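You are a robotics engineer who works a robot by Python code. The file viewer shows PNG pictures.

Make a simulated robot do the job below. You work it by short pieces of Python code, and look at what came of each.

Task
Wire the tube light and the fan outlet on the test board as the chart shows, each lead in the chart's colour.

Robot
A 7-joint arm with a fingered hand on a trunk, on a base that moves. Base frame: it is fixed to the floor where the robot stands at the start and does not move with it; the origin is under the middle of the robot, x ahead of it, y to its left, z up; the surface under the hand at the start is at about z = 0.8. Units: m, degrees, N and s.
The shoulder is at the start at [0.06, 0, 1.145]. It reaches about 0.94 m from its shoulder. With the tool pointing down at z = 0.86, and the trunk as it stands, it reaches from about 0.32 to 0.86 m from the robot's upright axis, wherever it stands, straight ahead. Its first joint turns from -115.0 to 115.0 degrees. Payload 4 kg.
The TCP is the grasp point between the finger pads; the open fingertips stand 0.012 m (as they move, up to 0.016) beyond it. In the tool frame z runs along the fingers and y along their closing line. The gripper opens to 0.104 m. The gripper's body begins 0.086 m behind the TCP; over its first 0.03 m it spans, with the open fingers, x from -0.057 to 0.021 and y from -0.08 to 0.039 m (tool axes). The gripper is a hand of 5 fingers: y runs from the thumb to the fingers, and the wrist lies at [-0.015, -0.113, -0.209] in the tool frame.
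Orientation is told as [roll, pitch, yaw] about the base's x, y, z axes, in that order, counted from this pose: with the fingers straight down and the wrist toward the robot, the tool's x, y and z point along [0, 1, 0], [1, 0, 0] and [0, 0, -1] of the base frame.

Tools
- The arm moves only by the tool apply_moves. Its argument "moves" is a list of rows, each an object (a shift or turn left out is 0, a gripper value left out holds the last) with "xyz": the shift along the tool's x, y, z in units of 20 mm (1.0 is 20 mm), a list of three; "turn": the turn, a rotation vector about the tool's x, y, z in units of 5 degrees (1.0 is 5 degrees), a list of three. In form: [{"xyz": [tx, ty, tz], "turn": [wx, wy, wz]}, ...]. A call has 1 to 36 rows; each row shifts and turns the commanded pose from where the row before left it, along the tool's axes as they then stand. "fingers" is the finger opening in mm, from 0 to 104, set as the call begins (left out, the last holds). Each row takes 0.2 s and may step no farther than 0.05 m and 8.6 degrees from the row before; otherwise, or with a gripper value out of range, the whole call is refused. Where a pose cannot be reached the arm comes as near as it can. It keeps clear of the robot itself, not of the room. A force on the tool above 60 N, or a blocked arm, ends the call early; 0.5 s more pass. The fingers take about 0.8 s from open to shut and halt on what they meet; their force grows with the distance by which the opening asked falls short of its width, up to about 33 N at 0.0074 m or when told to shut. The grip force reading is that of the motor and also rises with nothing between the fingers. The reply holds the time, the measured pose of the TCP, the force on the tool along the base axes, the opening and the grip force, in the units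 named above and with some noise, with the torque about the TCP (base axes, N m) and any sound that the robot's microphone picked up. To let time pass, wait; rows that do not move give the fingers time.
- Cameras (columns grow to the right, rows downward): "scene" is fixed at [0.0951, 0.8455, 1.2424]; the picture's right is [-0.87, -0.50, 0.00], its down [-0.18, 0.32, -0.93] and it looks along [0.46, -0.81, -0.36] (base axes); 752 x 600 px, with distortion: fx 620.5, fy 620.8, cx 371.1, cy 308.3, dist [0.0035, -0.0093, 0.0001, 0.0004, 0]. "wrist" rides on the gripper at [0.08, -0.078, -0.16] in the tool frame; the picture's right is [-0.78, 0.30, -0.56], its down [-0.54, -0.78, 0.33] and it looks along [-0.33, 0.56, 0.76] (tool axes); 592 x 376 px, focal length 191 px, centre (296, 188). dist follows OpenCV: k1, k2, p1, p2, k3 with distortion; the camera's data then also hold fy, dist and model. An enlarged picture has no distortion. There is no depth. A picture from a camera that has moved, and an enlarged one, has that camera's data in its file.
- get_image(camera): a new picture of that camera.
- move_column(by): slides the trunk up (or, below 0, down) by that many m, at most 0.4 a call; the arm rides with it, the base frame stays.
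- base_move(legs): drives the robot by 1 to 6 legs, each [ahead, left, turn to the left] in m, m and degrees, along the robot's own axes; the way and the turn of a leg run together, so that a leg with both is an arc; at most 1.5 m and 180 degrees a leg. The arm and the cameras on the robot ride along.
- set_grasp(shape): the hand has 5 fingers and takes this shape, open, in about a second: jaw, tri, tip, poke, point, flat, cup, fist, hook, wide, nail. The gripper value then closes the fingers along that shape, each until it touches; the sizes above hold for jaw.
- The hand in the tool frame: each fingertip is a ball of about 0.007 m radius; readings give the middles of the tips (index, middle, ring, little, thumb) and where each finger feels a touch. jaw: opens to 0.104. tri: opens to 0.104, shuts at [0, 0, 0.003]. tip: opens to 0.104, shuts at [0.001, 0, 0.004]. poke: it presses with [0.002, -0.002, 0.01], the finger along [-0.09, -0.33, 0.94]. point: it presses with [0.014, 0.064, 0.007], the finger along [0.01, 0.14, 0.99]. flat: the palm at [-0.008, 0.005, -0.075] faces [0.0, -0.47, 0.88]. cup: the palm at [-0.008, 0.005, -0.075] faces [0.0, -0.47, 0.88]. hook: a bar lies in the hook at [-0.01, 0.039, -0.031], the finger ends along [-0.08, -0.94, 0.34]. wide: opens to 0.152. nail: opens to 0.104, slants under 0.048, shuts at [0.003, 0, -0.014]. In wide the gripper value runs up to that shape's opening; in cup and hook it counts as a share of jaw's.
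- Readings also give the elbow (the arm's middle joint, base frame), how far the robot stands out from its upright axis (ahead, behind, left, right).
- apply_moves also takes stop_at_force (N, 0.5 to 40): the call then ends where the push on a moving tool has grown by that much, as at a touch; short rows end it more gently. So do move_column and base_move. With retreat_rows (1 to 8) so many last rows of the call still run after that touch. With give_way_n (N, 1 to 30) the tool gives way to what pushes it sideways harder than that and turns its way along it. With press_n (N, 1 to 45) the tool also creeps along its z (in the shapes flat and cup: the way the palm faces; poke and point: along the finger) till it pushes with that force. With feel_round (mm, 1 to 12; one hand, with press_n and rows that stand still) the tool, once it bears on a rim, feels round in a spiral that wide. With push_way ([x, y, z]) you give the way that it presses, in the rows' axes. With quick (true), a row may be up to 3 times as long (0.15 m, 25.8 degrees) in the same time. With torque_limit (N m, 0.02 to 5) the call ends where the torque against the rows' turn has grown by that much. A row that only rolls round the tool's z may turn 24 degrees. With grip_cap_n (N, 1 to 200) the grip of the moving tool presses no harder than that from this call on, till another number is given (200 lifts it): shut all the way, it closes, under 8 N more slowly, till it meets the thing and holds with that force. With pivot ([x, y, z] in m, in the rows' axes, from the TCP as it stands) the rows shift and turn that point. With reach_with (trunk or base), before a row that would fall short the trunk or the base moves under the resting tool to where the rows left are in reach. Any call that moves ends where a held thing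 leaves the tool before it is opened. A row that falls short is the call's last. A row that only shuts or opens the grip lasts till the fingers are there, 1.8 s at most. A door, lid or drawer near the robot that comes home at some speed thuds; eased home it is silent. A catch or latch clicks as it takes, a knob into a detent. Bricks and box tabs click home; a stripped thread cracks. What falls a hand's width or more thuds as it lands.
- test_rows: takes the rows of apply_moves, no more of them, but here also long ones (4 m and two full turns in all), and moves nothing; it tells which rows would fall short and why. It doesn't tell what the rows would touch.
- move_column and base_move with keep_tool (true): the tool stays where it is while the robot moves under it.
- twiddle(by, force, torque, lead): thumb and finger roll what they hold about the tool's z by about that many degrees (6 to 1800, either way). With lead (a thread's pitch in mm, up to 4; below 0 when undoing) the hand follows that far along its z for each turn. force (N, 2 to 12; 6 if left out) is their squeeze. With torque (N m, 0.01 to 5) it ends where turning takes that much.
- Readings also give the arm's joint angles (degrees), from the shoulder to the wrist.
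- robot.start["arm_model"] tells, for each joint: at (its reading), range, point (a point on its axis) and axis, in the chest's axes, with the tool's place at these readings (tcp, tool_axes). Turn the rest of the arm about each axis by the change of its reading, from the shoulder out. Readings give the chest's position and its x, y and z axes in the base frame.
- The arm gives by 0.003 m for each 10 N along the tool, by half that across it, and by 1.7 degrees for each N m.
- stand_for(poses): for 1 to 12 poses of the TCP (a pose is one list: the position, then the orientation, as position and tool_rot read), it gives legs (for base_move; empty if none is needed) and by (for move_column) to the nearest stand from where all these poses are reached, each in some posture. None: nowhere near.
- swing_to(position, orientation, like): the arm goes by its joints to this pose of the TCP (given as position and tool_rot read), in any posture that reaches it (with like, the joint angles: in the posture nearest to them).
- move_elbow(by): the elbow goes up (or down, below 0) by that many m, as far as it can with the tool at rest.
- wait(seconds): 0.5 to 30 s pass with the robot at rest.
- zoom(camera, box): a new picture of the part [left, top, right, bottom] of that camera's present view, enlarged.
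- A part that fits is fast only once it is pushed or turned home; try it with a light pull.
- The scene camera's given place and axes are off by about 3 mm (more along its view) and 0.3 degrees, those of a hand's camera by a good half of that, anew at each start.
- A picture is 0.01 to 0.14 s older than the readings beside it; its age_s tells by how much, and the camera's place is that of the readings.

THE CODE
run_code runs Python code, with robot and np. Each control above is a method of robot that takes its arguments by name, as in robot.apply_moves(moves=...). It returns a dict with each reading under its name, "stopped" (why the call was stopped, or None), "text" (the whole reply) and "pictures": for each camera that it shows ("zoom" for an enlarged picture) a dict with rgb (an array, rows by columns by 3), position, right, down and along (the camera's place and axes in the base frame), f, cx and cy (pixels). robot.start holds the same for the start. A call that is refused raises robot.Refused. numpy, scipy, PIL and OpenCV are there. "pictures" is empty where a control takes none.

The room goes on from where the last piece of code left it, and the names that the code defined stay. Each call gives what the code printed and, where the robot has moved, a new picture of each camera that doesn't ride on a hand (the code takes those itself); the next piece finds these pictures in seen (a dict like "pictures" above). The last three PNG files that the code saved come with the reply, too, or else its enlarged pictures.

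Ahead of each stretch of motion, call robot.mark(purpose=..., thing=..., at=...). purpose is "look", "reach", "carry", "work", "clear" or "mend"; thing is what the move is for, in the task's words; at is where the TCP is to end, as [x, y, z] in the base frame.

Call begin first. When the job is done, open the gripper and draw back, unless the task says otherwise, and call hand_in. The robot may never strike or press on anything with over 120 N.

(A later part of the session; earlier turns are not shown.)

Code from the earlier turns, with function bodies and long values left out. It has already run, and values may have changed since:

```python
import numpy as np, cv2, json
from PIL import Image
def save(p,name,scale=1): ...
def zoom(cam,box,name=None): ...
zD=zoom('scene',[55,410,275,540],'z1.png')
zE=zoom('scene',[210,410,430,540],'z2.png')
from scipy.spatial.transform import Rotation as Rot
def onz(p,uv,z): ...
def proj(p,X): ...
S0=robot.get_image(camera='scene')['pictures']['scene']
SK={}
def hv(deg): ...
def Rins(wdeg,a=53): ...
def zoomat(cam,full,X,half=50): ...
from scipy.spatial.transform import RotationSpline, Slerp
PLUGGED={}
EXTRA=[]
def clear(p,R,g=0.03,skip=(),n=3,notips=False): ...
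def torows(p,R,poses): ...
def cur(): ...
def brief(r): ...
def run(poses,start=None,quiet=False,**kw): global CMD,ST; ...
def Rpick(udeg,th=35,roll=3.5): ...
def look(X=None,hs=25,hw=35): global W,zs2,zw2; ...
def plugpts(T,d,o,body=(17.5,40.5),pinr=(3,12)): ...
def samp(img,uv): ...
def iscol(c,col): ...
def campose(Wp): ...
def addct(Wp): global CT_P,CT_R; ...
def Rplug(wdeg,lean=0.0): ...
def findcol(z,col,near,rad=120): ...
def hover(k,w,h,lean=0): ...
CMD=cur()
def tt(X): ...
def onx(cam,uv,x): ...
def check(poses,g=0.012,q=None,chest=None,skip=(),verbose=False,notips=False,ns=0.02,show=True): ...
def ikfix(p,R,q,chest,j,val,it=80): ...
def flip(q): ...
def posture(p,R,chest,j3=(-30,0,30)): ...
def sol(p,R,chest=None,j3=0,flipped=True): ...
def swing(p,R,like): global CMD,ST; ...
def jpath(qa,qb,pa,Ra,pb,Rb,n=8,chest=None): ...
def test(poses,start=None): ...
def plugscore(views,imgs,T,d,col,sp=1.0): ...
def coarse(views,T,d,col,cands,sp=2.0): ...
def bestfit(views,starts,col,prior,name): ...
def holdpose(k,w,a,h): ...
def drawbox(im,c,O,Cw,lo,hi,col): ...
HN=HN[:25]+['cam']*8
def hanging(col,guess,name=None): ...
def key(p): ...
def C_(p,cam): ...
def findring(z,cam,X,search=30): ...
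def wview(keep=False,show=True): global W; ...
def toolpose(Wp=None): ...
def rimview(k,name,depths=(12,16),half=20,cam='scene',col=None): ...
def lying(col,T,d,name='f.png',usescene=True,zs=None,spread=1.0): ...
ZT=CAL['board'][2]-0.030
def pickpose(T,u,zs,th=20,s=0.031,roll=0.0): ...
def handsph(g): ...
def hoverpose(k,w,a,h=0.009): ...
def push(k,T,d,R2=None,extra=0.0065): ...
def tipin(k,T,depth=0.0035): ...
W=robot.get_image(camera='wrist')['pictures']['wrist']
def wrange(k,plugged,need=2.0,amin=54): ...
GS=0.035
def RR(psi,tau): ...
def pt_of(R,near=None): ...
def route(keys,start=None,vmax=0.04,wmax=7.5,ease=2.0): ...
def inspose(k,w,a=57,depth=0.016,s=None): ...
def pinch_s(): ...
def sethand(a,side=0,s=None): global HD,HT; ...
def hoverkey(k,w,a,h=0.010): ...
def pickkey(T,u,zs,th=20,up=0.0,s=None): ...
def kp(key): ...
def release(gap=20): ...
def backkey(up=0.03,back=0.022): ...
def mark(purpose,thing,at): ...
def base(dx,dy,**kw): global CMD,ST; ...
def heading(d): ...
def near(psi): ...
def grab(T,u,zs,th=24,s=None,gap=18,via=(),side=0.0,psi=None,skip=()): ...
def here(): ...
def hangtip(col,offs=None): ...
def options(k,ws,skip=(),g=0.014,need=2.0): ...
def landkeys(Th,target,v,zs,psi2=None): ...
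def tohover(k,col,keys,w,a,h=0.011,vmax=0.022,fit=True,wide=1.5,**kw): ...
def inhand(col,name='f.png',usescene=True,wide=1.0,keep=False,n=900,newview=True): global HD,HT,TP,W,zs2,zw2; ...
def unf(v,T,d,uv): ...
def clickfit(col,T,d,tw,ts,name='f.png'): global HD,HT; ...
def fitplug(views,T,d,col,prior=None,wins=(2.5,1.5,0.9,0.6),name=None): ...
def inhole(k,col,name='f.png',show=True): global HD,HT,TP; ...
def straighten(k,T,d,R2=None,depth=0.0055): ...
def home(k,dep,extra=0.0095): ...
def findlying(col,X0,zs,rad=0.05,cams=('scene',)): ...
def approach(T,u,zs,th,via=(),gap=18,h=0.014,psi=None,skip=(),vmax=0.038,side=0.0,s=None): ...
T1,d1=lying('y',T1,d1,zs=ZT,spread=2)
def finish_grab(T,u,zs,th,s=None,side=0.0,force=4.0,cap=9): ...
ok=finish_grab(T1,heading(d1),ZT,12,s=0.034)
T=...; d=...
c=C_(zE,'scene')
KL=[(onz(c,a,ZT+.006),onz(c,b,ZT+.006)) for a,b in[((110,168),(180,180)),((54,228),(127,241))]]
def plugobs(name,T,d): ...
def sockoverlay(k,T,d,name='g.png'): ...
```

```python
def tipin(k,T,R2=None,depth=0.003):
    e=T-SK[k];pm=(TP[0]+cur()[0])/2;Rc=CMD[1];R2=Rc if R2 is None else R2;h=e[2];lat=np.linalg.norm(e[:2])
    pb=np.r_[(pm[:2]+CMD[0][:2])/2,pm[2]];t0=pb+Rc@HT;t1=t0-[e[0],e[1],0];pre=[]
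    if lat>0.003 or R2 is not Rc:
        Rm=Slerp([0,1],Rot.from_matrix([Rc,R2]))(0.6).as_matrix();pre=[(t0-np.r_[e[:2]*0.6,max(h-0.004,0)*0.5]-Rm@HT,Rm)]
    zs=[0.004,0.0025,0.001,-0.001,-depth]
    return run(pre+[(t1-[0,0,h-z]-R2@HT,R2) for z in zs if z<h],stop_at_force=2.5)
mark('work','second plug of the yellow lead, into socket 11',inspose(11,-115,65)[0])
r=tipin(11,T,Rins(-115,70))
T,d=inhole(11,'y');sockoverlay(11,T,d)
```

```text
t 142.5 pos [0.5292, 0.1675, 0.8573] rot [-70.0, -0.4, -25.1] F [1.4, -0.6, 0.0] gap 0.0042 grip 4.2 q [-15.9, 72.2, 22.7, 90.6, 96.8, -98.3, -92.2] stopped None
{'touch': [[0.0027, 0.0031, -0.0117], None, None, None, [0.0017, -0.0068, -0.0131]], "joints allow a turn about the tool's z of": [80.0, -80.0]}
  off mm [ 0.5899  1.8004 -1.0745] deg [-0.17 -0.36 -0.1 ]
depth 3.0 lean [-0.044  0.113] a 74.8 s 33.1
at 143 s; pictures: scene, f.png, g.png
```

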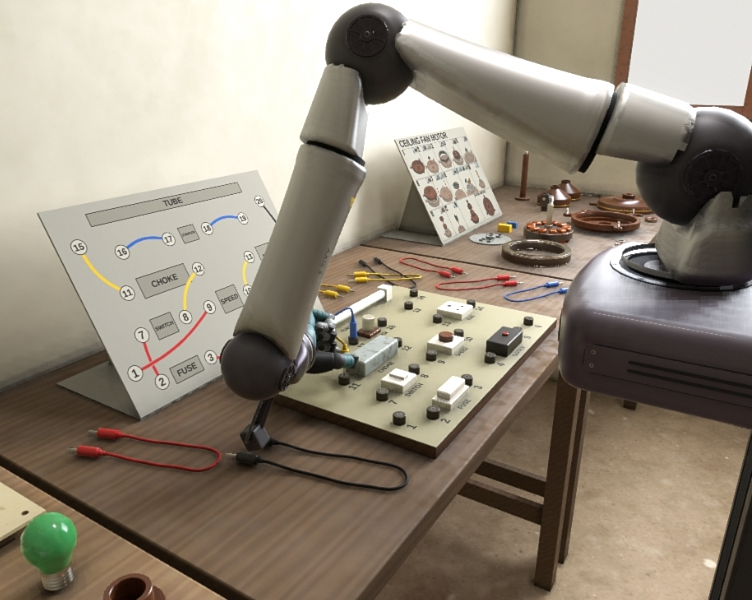

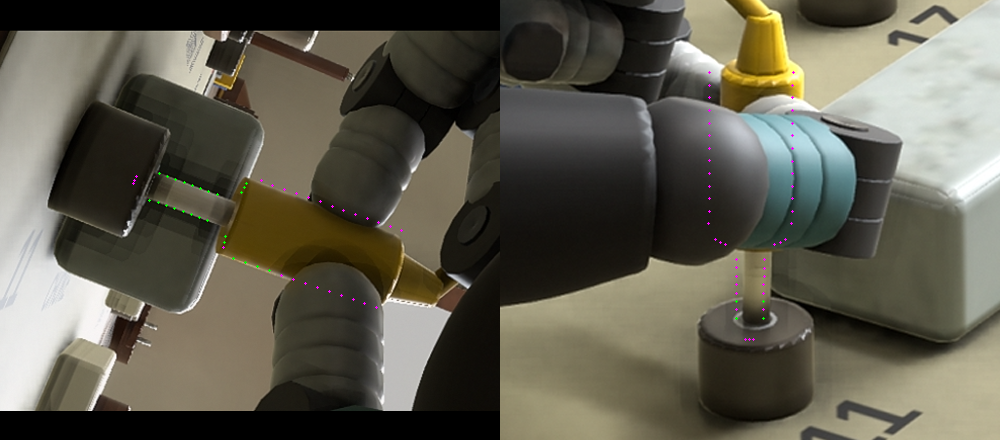

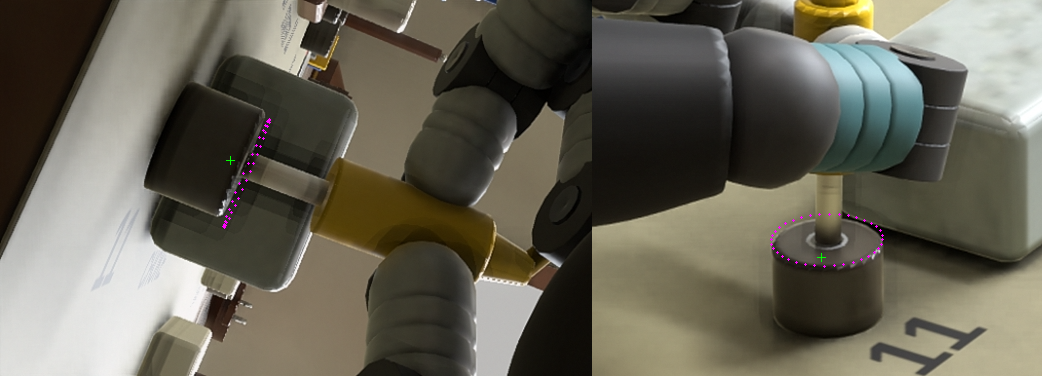

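```python
def seat(k,T,d,w,a):
    poses,dep=straighten(k,T,d,Rins(w,a),depth=0.003);r=run(poses,stop_at_force=7,quiet=True)
    if r['stopped']: brief(r);return False
    return home(k,dep-0.001)
ok=seat(11,T,d,-115,65)
look(SK[11]+[0,0,0.01],hs=35,hw=45)
```

```text
t 145.4 pos [0.5279, 0.1706, 0.8423] rot [-65.0, -0.8, -25.2] F [-0.3, -1.8, 16.7] gap 0.0029 grip 27.9 q [-15.1, 72.5, 23.6, 91.4, 96.1, -95.1, -88.1] stopped None
{'touch': [[0.0032, 0.0047, -0.0074], None, None, None, [0.0009, -0.0056, -0.0101]], "joints allow a turn about the tool's z of": [80.0, -80.0], 'heard': 'snap'}
SNAP clear [(8.0, 'P15', 'imcp')]
at 146 s; pictures: scene, z1.png, z2.png
```

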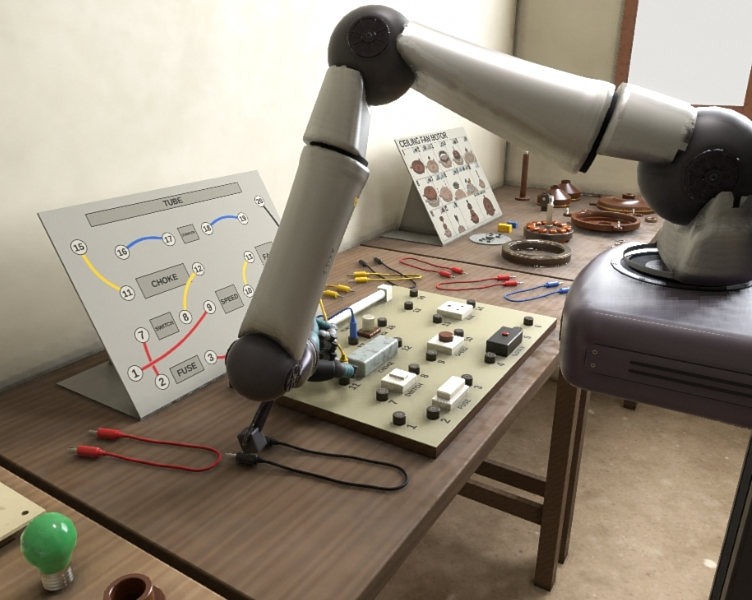

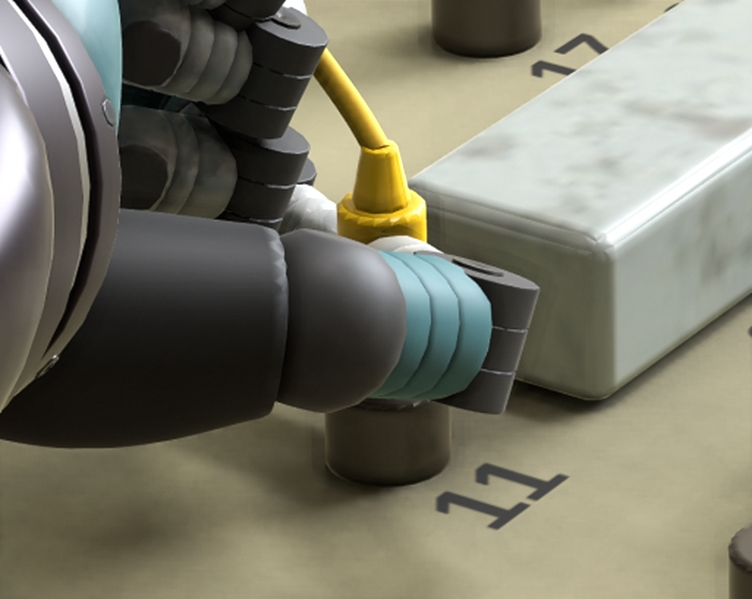

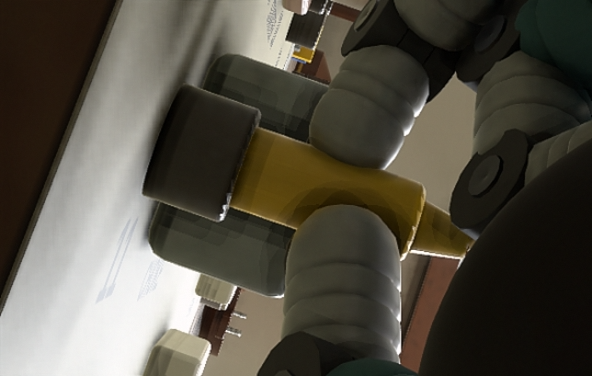

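```python
PLUGGED[11]='y'
z1=zoom('scene',[270,260,400,400],'z1.png');save(W,'w.png',2)
```

```text
at 146 s; pictures: z1.png, w.png
```

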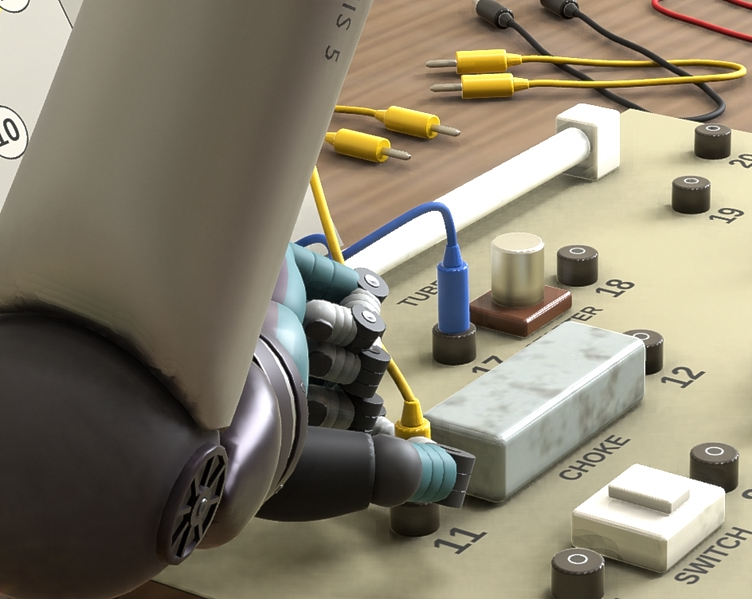

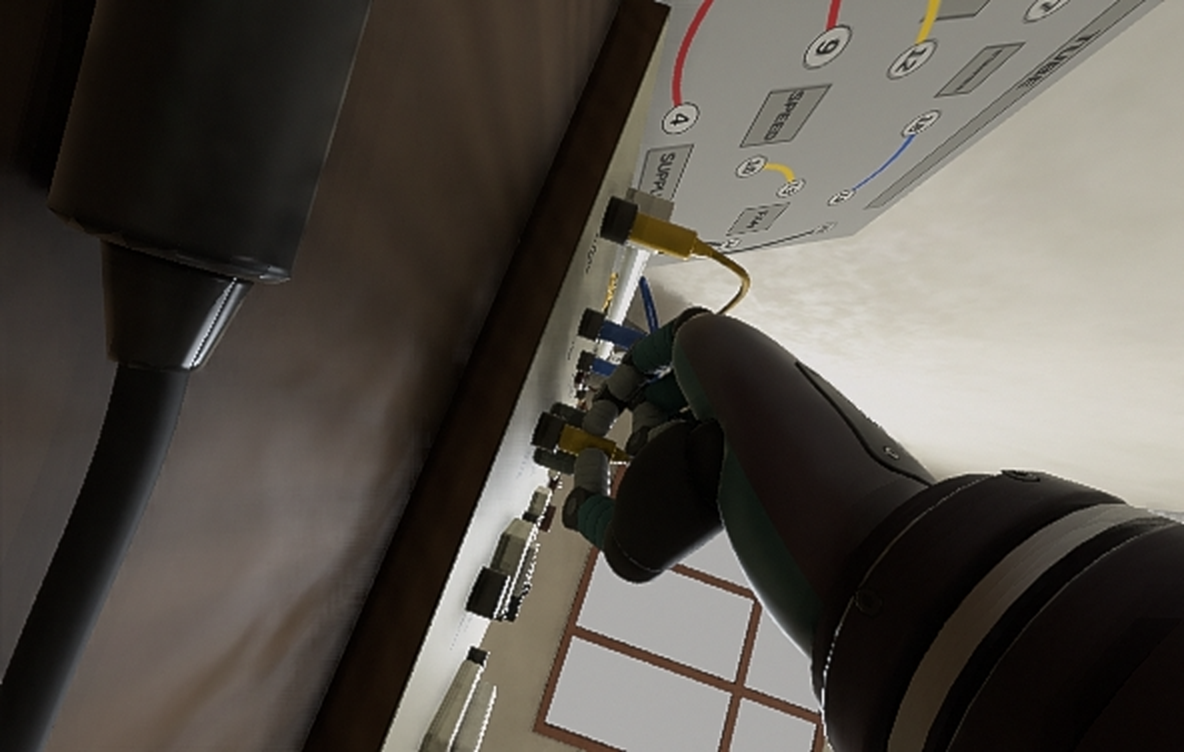

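```python
c=C_(zD,'scene');A,B=onz(c,(44,211),ZT+.006),onz(c,(114,219),ZT+.006);T1=A;d1=(A-B)/np.linalg.norm(A-B)
mark('clear','plug in socket 11',SK[11]+[0,0.1,0.05]);release(18)
g0,psi,tau=here()
via=[(g0+[0.006,0.025,0.010],psi,tau),(g0+[0.010,0.09,0.03],psi,tau+3),(np.array([0.60,0.38,0.92]),-45,-25)]
mark('reach','first plug of the red lead for 7-2',T1-GS*d1)
r=approach(T1,heading(d1),ZT,20,via=via,skip=('P11',),side=-0.001)
wview();T1,d1=lying('r',T1,d1,zs=ZT,spread=2)
z1=zoom('scene',[220,260,420,420],'z1.png')
```

```text
rows 18 ik err 0.0000 margin 14 q end [-28.  82.  30.  50. 100. -72. -27.] clear (7.4, 'P15', 'imcp', 0) arm 0.086
every row is in reach
t 151.1 pos [0.714, 0.4668, 0.8066] rot [20.1, -0.1, -70.5] F [-0.1, 1.0, 0.4] gap 0.0191 grip 0.0 q [-28.1, 81.0, 30.0, 51.8, 100.0, -71.9, -25.7] stopped None
{"joints allow a turn about the tool's z of": [50.0, -240.0]}
  off mm [ 0.7573  1.7261 -1.0081] deg [-0.06 -0.13 -0.12]
rings [1] corr [ 0.02  0.9  -0.21 -0.51  0.23  0.71] max res 0.3
scores [np.float64(38.3), np.float64(38.3), np.float64(38.3), np.float64(38.3), np.float64(38.3)]
tip [0.7443 0.4736 0.8065] u 18.1 slope 0.3 at30 [0.7158 0.4643 0.8063]
at 151 s; pictures: scene, f.png, z1.png
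```

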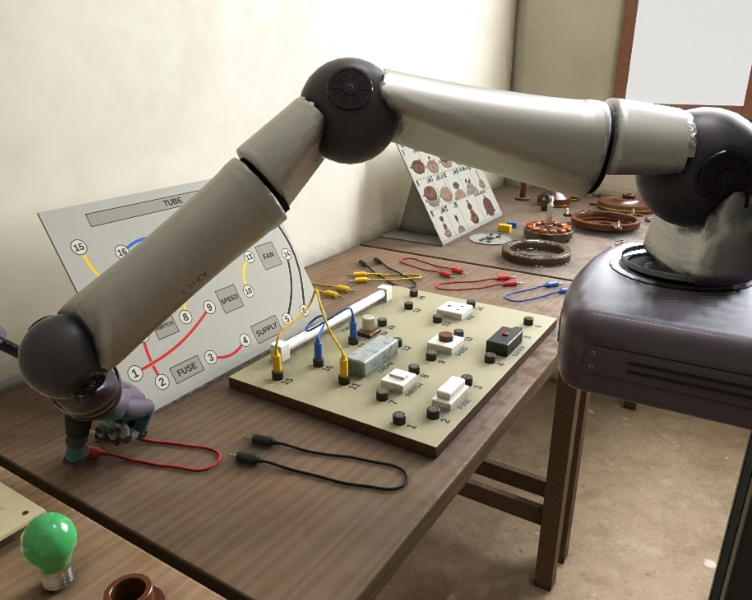

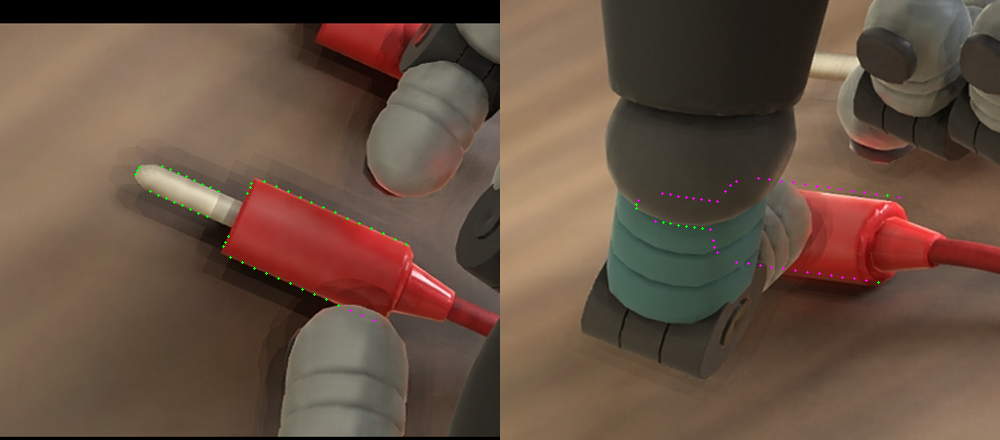

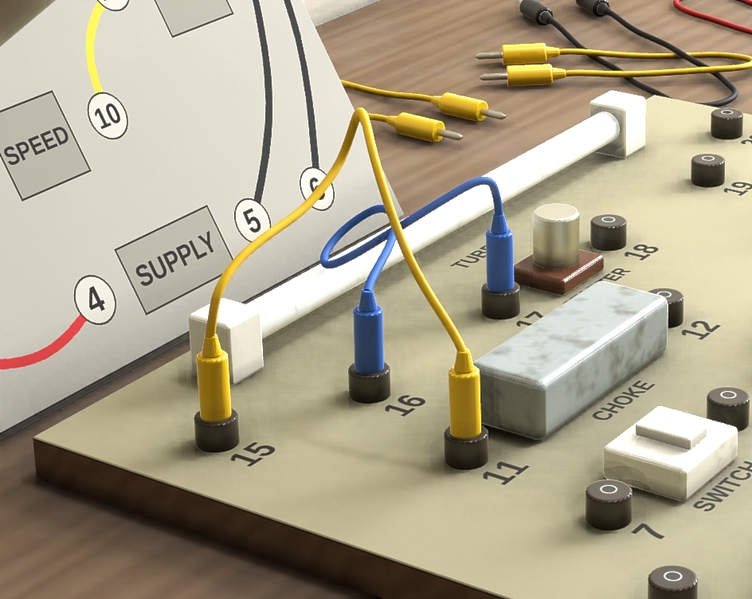

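```python
T1=(T1+A)/2
ok=finish_grab(T1,19,ZT,20,side=-0.0015,force=5)
EXTRA.append(('yarch',np.array([[0.54,0.178,0.88],[0.555,0.17,0.9],[0.57,0.16,0.92],[0.58,0.15,0.94],[0.6,0.17,0.91],[0.62,0.2,0.89]]),0.004))
sethand(85);o=options(7,[50,60,75,85,95])
g0,psi,tau=here()
for pe in(175,-185):
    keys=[(g0+[0,0,0.03],psi,tau),(np.array([0.68,0.45,0.98]),psi+(pe-psi)*.25,0),(np.array([0.64,0.43,1.12]),psi+(pe-psi)*.55,-20),(np.array([0.465,0.385,1.125]),pe,-38)]
    poses=route(keys,vmax=0.032);q=check(poses,ns=0);test(poses[:36])
    p2=route([(np.array([0.465,0.3,1.0]),pe,-45),hoverkey(7,85,68)[:1]+(pe,-68)],start=poses[-1]);check(p2,ns=0,q=q)
```

```text
pads over surface 7.3 mm None [[-0.0029, 0.0204, -0.0085], None, None, None, [-0.0019, -0.0191, -0.0076]]
gap 0.008 grip 7.0 F [0.2, -0.3, 4.0] touch [[0.0011, 0.0073, -0.0123], None, None, None, [0.0025, -0.0066, -0.0141]]
7 w 50 final a 56 (2.0, 'switch', 'tip') tip-in a 67 (4.5, 'speed', 'cam')
7 w 60 final a 58 (2.7, 'knob', 'cam') tip-in a 62 (3.8, 'knob', 'cam')
7 w 75 final a 64 (2.2, 'board', 'cam') tip-in a 68 (5.9, 'board', 'cam')
7 w 85 final a 64 (2.2, 'board', 'cam') tip-in a 65 (3.0, 's12', 'cam')
7 w 95 final a 56 (4.4, 'starter', 'cam') tip-in a 68 (5.9, 'board', 'cam')
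rows 37 ik err 0.5153 margin 0 q end [  -4.  113.  147.   95.  101. -115. -172.] clear (9.3, 'table', 'ttip', 0) arm 0.085
would fall short: row 22, 23, 24, 25, 26, 27, 28, 29, 30, 31, 32, 33, 34, 35, 36 (row 22: joint 7 at its end (1 is at the shoulder); short by 0.006 m and 8.0 degrees; another posture of the arm reaches the last pose; with reach_with the robot looks for a place from which the rows are in reach)
rows 10 ik err 0.8011 margin 0 q end [  23.  146.  147.   90.  103. -115. -172.] clear (8.4, 's12', 'cam', 9) arm -0.009
rows 21 ik err 0.2132 margin 0 q end [ 34.  66.  92.  94. 164. -79.  48.] clear (9.1, 'table', 'ttip', 0) arm 0.141
would fall short: row 8, 9, 10, 11, 12, 13 (row 8: joint 6 at its end (1 is at the shoulder); short by 0.018 m and 4.0 degrees; another posture of the arm reaches the last pose; with reach_with the robot looks for a place from which the rows are in reach)
rows 10 ik err 0.0000 margin 1 q end [ 64. 104.  72.  93. 147. -86.  -2.] clear (8.4, 's12', 'cam', 9) arm 0.043
at 154 s; pictures: scene
```

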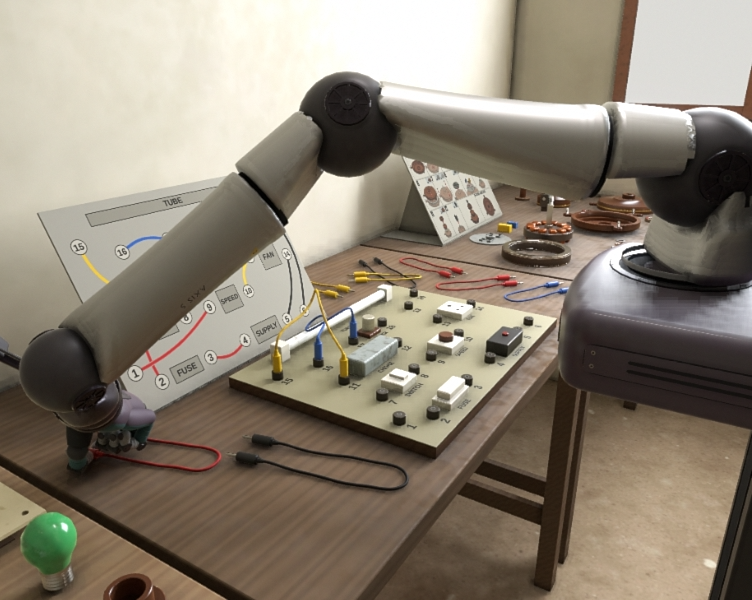

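```python
o=options(7,[-60,-50,-40,-35])
mark('carry','first plug of the red lead, to socket 7',SK[7]+[0,0,0.015])
keys=[(g0+[0,0,0.03],psi,tau),(np.array([0.69,0.46,0.98]),-45,0),(np.array([0.66,0.46,1.115]),0,-22),(np.array([0.54,0.485,1.135]),45,-40)]
poses=route(keys,vmax=0.032,ease=2.5);q=check(poses,ns=0)
if test(poses):
    r=run(poses,fingers=0,grip_cap_n=12)
    r=base(-0.12,0.0)
    T,d=inhand('r',wide=1.5);Th=hangtip('r')
```

```text
7 w -60 final a 69 (4.9, 'table', 'cam') tip-in a 75 (4.3, 'table', 'cam')
7 w -50 final a 72 (7.1, 'table', 'cam') tip-in a 76 (3.5, 'table', 'cam')
7 w -40 final a 72 (3.7, 'switch', 'tip') tip-in a 78 (10.2, 'table', 'cam')
7 w -35 final a 71 (2.0, 'switch', 'tip') tip-in a 78 (13.1, 'table', 'cam')
rows 22 ik err 0.0002 margin 32 q end [ -13.   31.   55.   99.   93.  -61. -133.] clear (6.7, 'table', 'ttip', 0) arm 0.138
every row is in reach
t 159.7 pos [0.5452, 0.4824, 1.1261] rot [-40.0, -0.1, 44.8] F [-0.2, -0.7, -0.9] gap 0.0061 grip 5.3 q [-13.1, 30.5, 54.9, 99.7, 93.1, -61.0, -132.7] stopped None
{'touch': [[0.0041, 0.0042, -0.0127], None, None, None, [0.0027, -0.0068, -0.0145]], "joints allow a turn about the tool's z of": [140.0, -20.0]}
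  off mm [-0.9627  1.8656 -1.4993] deg [ 0.07 -0.07 -0.2 ]
t 161.4 pos [0.4257, 0.4833, 1.1268] rot [-40.5, 0.0, 44.8] F [0.5, 1.3, -1.0] gap 0.0061 grip 5.7 q [-13.4, 30.5, 54.8, 99.6, 93.0, -61.5, -133.0] stopped None
{'touch': [[0.0038, 0.0045, -0.0125], None, None, None, [0.0025, -0.0059, -0.0139]]}
[-0.0481, 0.1389, 0.1] [-0.0481, 0.1415, 1.1464]
rings [1, 7, 18] corr [ 0.28  0.37 -0.16 -0.03  0.26 -0.82] max res 0.3
scores [np.float64(37.0), np.float64(36.2), np.float64(36.9), np.float64(36.1), np.float64(36.1)]
a 80.8 side 0.1 s 37.7 axis off pinch [ 0.2  0.4 -1. ]
hang guess [0.4502 0.4549 0.8631] 18.0
scores [np.float64(68.7), np.float64(68.7)]
hanging tip [0.4532 0.4566 0.8343] [-0.0238  0.068  -0.9974] from pinch [ 0.0337 -0.0312 -0.2998]
at 165 s; pictures: scene, f.png, h.png
```

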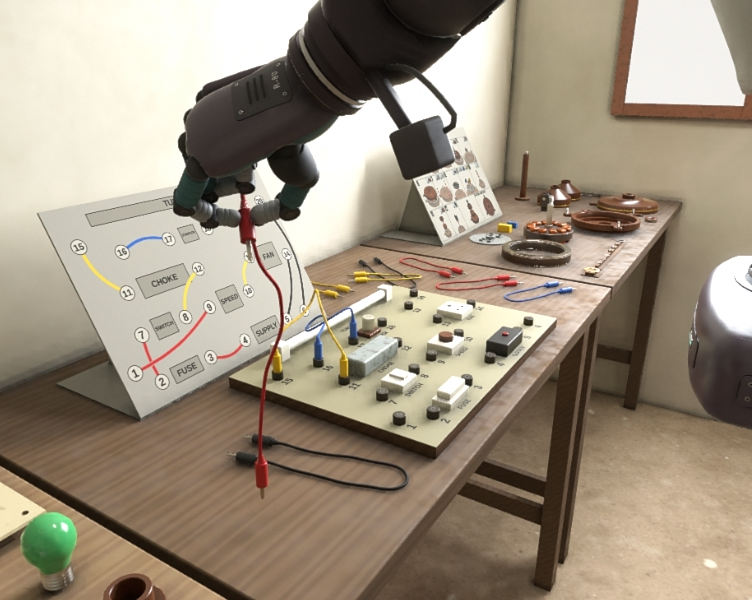

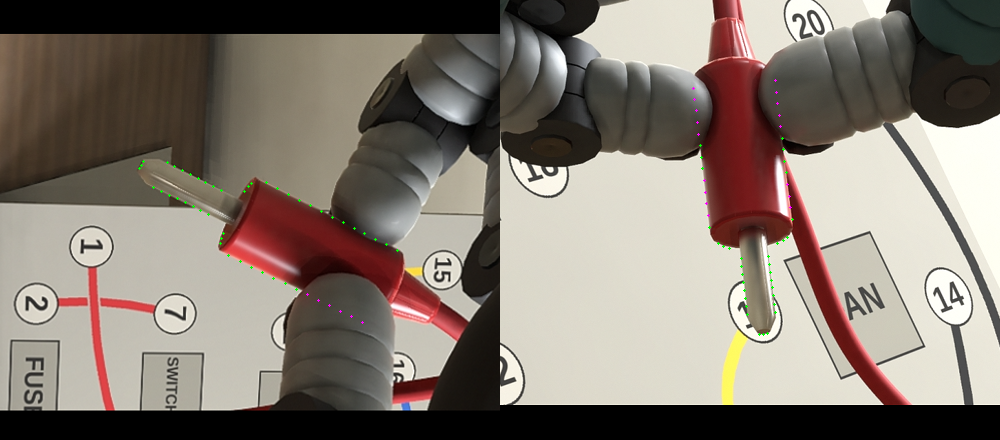

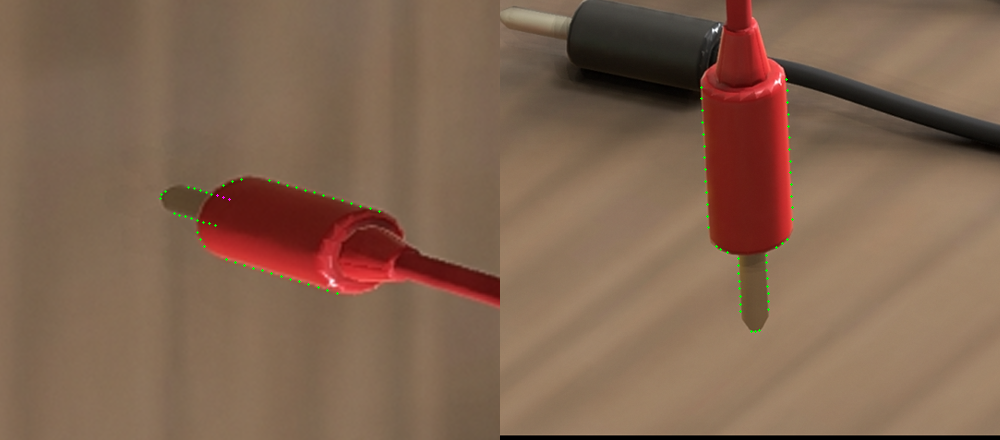

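```python
def vis(k,w,a,h=0.011):
    p,R=kp(hoverkey(k,w,a,h));S=handsph(0.012);C=p+S[:,:3]@R.T;o=C_(S0,'scene')['position'];X=SK[k]+[0,0,h+0.002];v=(o-X)/np.linalg.norm(o-X)
    t=np.maximum((C-X)@v,0);dd=np.linalg.norm(C-X-t[:,None]*v,axis=1)-S[:,3];return round(dd.min()*1000,1),HN[dd.argmin()]
for w in(-45,-38,-32):print(w,[(a,vis(7,w,a)) for a in(58,63,68,73)])
o=options(7,[-38,-32])
```

```text
-45 [(58, (np.float64(27.6), 'itip')), (63, (np.float64(21.7), 'palm')), (68, (np.float64(14.4), 'palm')), (73, (np.float64(7.0), 'palm'))]
-38 [(58, (np.float64(22.5), 'imcp')), (63, (np.float64(16.7), 'imcp')), (68, (np.float64(11.0), 'imcp')), (73, (np.float64(5.8), 'imcp'))]
-32 [(58, (np.float64(18.5), 'imcp')), (63, (np.float64(12.3), 'imcp')), (68, (np.float64(6.0), 'imcp')), (73, (np.float64(-0.2), 'imcp'))]
7 w -38 final a 72 (4.9, 'switch', 'tip') tip-in a 78 (13.1, 'table', 'cam')
7 w -32 final a 72 (3.3, 'switch', 'tip') tip-in a 78 (15.8, 'table', 'cam')
at 165 s; pictures: none, as the robot has not moved
```

```python
T,d=tohover(7,'r',landkeys(Th,(0.455,0.447),-88,ZT),-42,71,vmax=0.026)
sockoverlay(7,T,d)
```

```text
rows 19 ik err 0.0000 margin 20 q end [  2.  67.  20. 125.  14. -89. -94.] clear (34.1, 'switch', 'tip', 18) arm 0.110
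every row is in reach
t 170.3 pos [0.4759, 0.1815, 0.8743] rot [-71.2, 0.2, 48.1] F [0.6, 0.4, 0.2] gap 0.0062 grip 5.8 q [2.6, 66.8, 20.0, 125.5, 13.0, -89.4, -94.4] stopped None
{'touch': [[0.0021, 0.0036, -0.012], None, None, None, [0.0037, -0.0063, -0.0144]], "joints allow a turn about the tool's z of": [30.0, -70.0]}
  off mm [ 0.6728 -1.6045 -1.4412] deg [-0.28 -0.02  0.1 ]
rings [1, 2] corr [ 0.56  0.58  0.11 -0.13  0.14 -0.05] max res 0.1
scores [np.float64(25.2), np.float64(24.2), np.float64(25.1), np.float64(24.2), np.float64(25.3)]
a 67.1 side -1.9 s 36.7 axis off pinch [ 0.1  0.7 -0.1]
tip-socket [ 6.4456 -8.0797 10.0542] [ 0.0274 -0.0745 -0.9968]
at 174 s; pictures: scene, f.png, g.png
```

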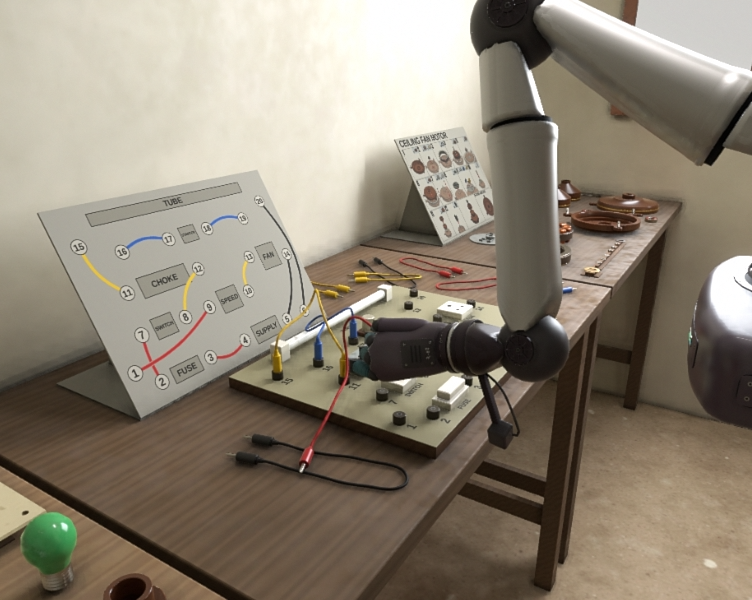

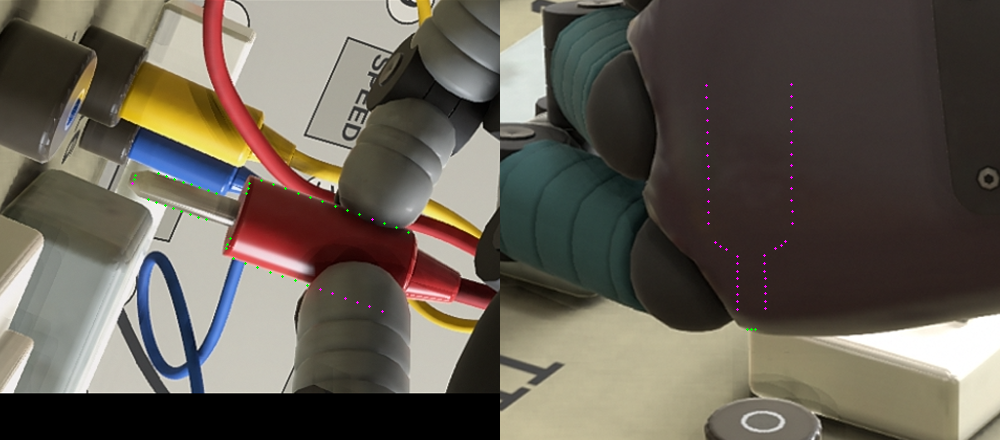

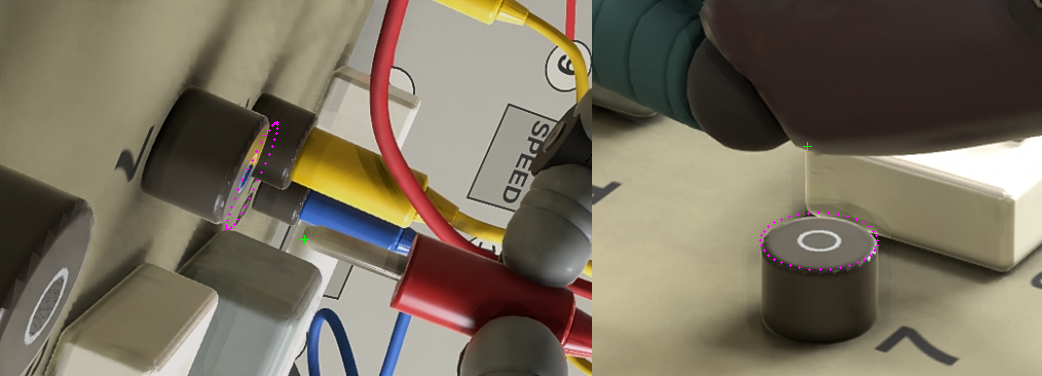

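```python
_hs3=handsph
def handsph(g): return np.vstack([_hs3(g),[[0.006,0.02,-0.09,0.016],[0.003,0.0,-0.105,0.02],[0.0,-0.025,-0.122,0.025]]])
HN=HN[:33]+['back1','back2','back3']
def aim(k,T,R2=None,h=0.004):
    e=T-SK[k];pm=(TP[0]+cur()[0])/2;Rc=CMD[1];R2=Rc if R2 is None else R2
    pb=(pm+CMD[0])/2;t0=pb+Rc@HT;t1=t0-e+[0,0,h];sl=Slerp([0,1],Rot.from_matrix([Rc,R2]));P=[]
    for s in(0.3,0.7,1): Rs=sl(s).as_matrix();P.append((t0+(t1-t0)*s-Rs@HT,Rs))
    return run(P)
mark('work','first plug of the red lead, into socket 7',inspose(7,-42,66)[0])
r=aim(7,T,Rins(-42,66),0.0045)
T,d=inhand('r');print('tip-socket',(T-SK[7])*1000,d);sockoverlay(7,T,d)
```

```text
t 175.1 pos [0.4714, 0.1867, 0.8669] rot [-65.9, 0.2, 48.1] F [-0.8, 0.7, 0.1] gap 0.0055 grip 5.6 q [4.1, 65.1, 21.5, 126.2, 13.4, -84.1, -92.8] stopped None
{'touch': [[0.0055, 0.0033, -0.0125], None, None, None, [0.0027, -0.0062, -0.0116]], "joints allow a turn about the tool's z of": [40.0, -70.0]}
  off mm [ 0.2868 -1.9436 -1.7864] deg [-0.08  0.21  0.1 ]
rings [1, 2] corr [ 0.13  0.32  0.58 -0.18  0.09  0.02] max res 0.5
scores [np.float64(25.3), np.float64(26.4), np.float64(24.9), np.float64(24.6), np.float64(24.3)]
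a 73.5 side -0.6 s 37.0 axis off pinch [ 0.2  0.9 -0.5]
tip-socket [-1.8863  2.7702  3.8236] [-0.1083  0.0764 -0.9912]
at 175 s; pictures: scene, f.png, g.png
```

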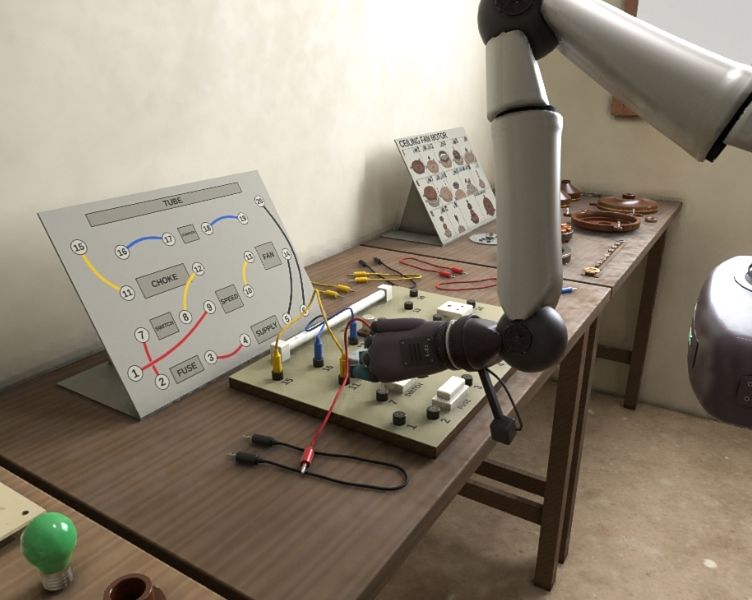

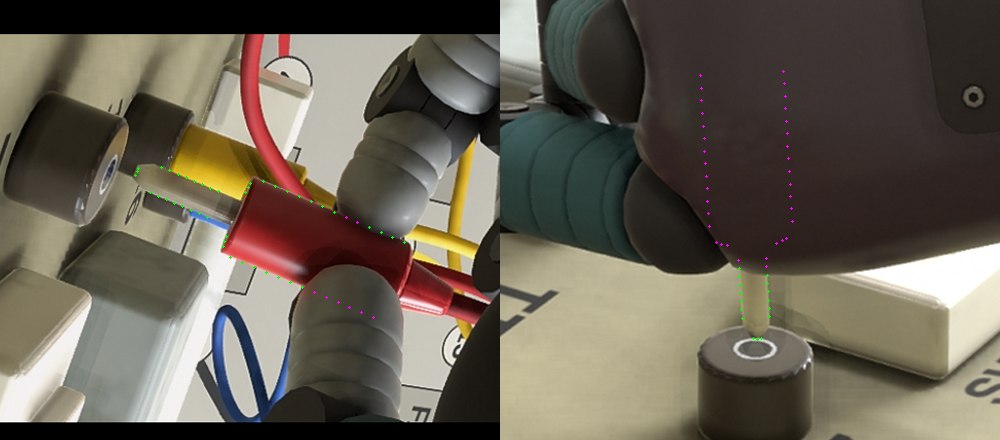

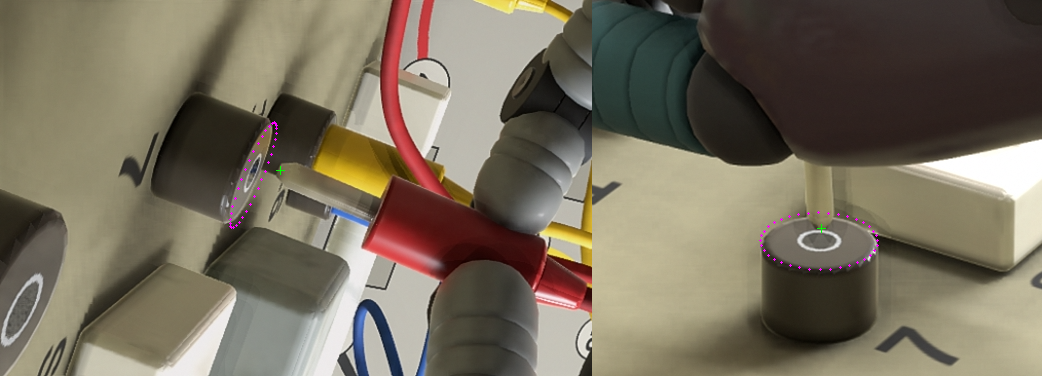

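```python
def tipin(k,T,R2=None,depth=0.003):
    e=T-SK[k];pm=(TP[0]+cur()[0])/2;Rc=CMD[1];R2=Rc if R2 is None else R2;h=e[2];lat=np.linalg.norm(e[:2])
    pb=np.r_[(pm[:2]+CMD[0][:2])/2,pm[2]];t0=pb+Rc@HT;t1=t0-[e[0],e[1],0];pre=[]
    if lat>0.003 or R2 is not Rc:
        Rm=Slerp([0,1],Rot.from_matrix([Rc,R2]))(0.6).as_matrix();pre=[(t0-np.r_[e[:2]*0.6,max(h-0.004,0)*0.5]-Rm@HT,Rm)]
    zs=[min(0.004,h),min(0.0025,h),0.001,-0.001,-depth]
    return run(pre+[(t1-[0,0,h-z]-R2@HT,R2) for z in zs],stop_at_force=2.5)
r=tipin(7,T)
T,d=inhole(7,'r');sockoverlay(7,T,d)
```

```text
t 177.2 pos [0.4744, 0.1852, 0.8595] rot [-65.8, 0.3, 48.1] F [-0.9, -0.2, 1.7] gap 0.0055 grip 5.2 q [4.1, 66.5, 20.7, 125.3, 12.4, -84.1, -92.3] stopped None
{'touch': [[0.0015, 0.0034, -0.0105], None, None, None, [0.0028, -0.0057, -0.0122]], "joints allow a turn about the tool's z of": [40.0, -70.0]}
  off mm [ 1.162   0.0901 -0.7766] deg [-0.09  0.35  0.1 ]
depth 2.8 lean [-0.132  0.1  ] a 75.3 s 35.8
at 177 s; pictures: scene, f.png, g.png
```

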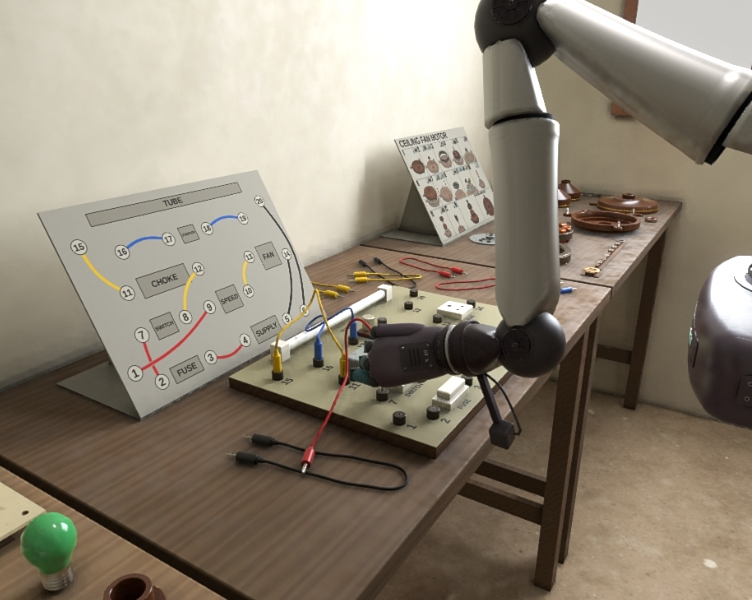

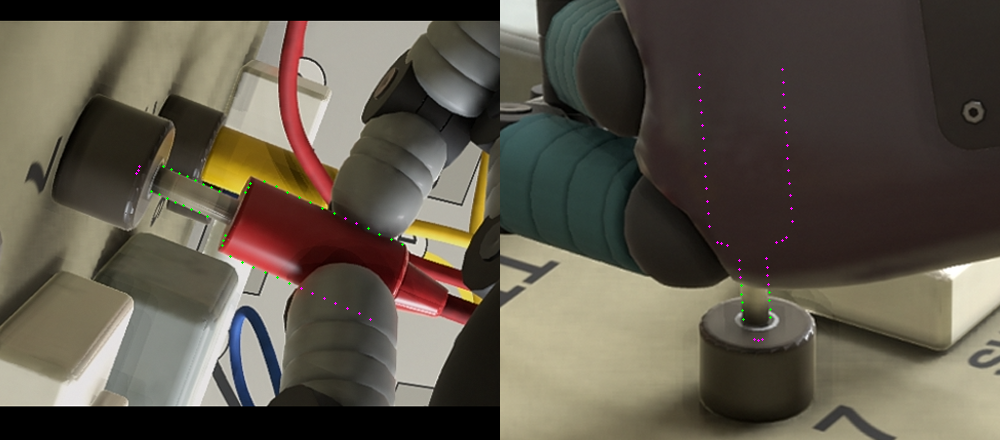

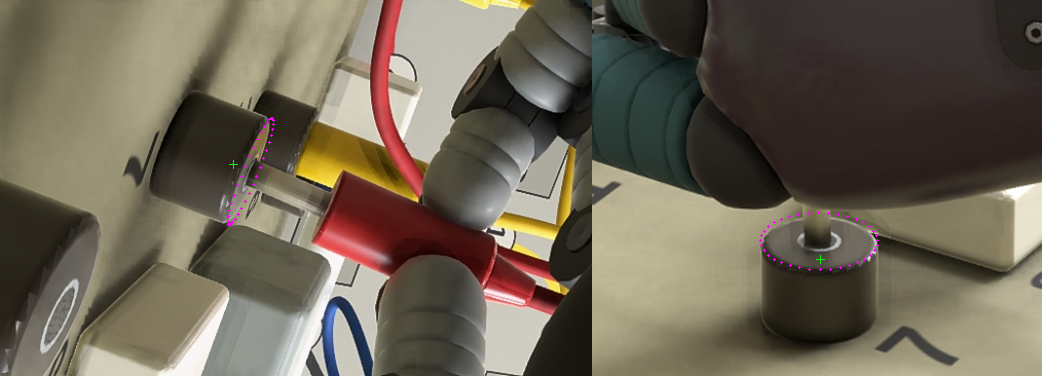

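```python
ok=seat(7,T,d,-42,65)
if ok: PLUGGED[7]='r'
z1=zoom('scene',[255,420,365,510],'z1.png')
A,dd=findlying('r',(0.46,0.37),ZT+0.002)
T1,d1=lying('r',A,dd,usescene='only',zs=ZT+0.002)
```

```text
t 180.2 pos [0.4699, 0.1883, 0.8441] rot [-65.2, -0.2, 48.1] F [-1.3, -1.6, 15.0] gap 0.0039 grip 27.7 q [3.4, 69.3, 20.1, 123.9, 11.7, -85.3, -91.2] stopped None
{'touch': [[0.0017, 0.0047, -0.0091], None, None, None, [0.0019, -0.0058, -0.01]], "joints allow a turn about the tool's z of": [40.0, -70.0], 'heard': 'snap'}
SNAP clear [(7.7, 'switch', 'tip')]
found [0.479  0.344  0.8082] 112 12.0
scores [np.float64(39.5), np.float64(39.5), np.float64(39.5), np.float64(40.5), np.float64(39.5)]
tip [0.4655 0.3732 0.8083] u 114.0 slope 0.2 at30 [0.4777 0.3458 0.8082]
at 180 s; pictures: scene, z1.png, f.png
```

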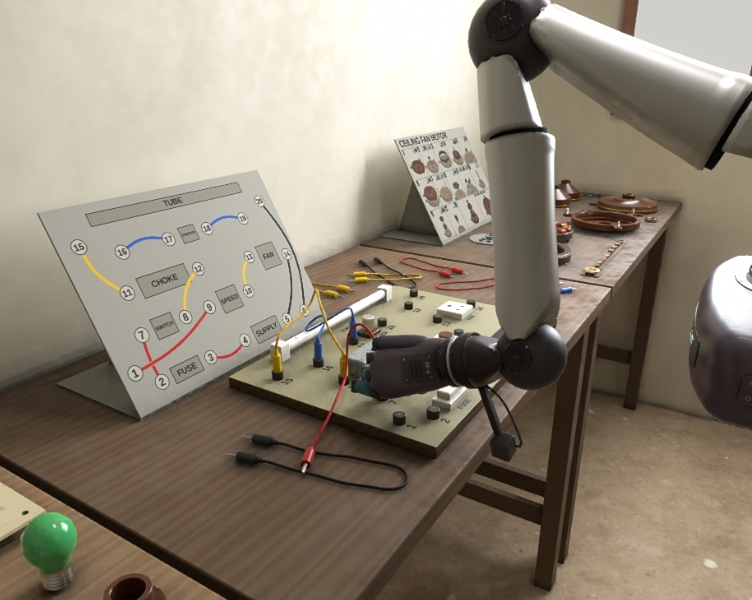

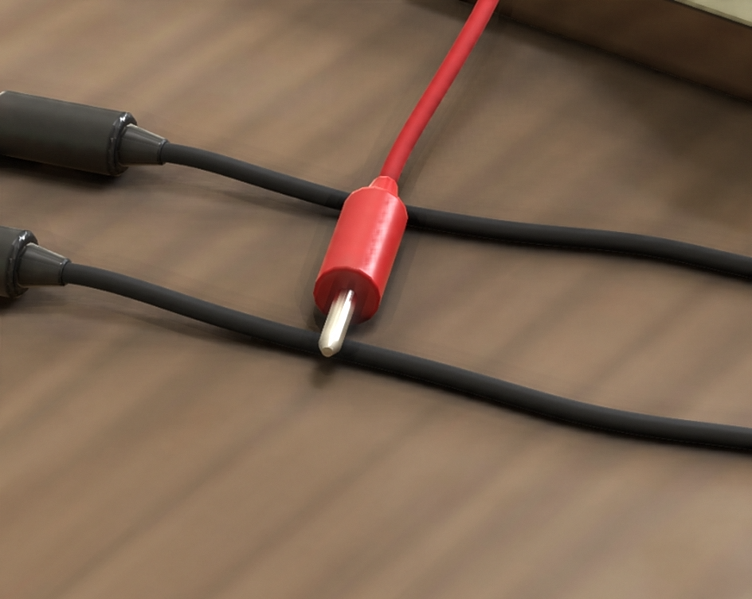

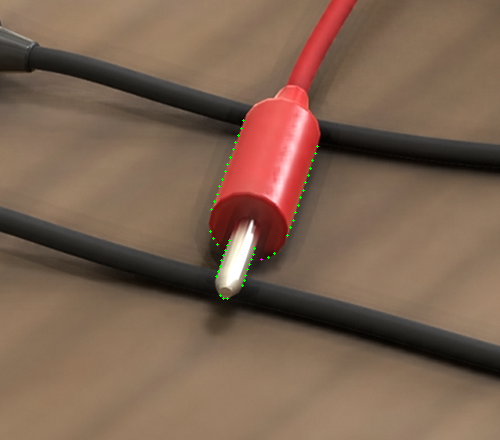

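```python
T1,d1=lying('r',A,dd,usescene='only',zs=ZT)
mark('clear','plug in socket 7',backkey(0.03,0.06)[0]);release(18)
g0,psi,tau=here()
via=[(g0+0.025*hv(145)+[0,0,0.012],psi,tau),(g0+0.07*hv(150)+[0,0,0.045],psi-4,tau+14),(np.array([0.44,0.31,0.90]),32,-12)]
mark('reach','second plug of the red lead for 7-2',T1-0.031*d1)
r=approach(T1,heading(d1),ZT,18,via=via,skip=('P7',),s=0.031)
wview();T1,d1=lying('r',T1,d1,zs=ZT,spread=2)
save(zoomat('wrist',W,T1-0.03*d1,half=70),'z2.png')
```

```text
scores [np.float64(39.5), np.float64(39.5), np.float64(39.5), np.float64(39.5), np.float64(39.5)]
tip [0.4672 0.371  0.8063] u 114.0 slope 0.2 at30 [0.4794 0.3436 0.8062]
rows 15 ik err 0.0000 margin 17 q end [ 29.  77.  52. 104.  46. -19. -86.] clear (12.4, 'table', 'ttip', 14) arm 0.083
every row is in reach
t 185.0 pos [0.4812, 0.3446, 0.808] rot [18.1, 0.1, 24.0] F [0.9, -0.5, -0.2] gap 0.0175 grip 0.0 q [29.7, 77.5, 53.0, 104.2, 46.2, -19.3, -87.2] stopped None
{"joints allow a turn about the tool's z of": [360.0, -180.0]}
  off mm [1.6197 0.1711 0.4586] deg [0.05 0.13 0.05]
rings [] corr [0. 0. 0. 0. 0. 0.] max res 0.0
scores [np.float64(48.5), np.float64(48.5), np.float64(48.5), np.float64(48.4), np.float64(48.5)]
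tip [0.468  0.37   0.8054] u 113.7 slope -0.4 at30 [0.4801 0.3425 0.8056]
at 185 s; pictures: scene, f.png, z2.png
```

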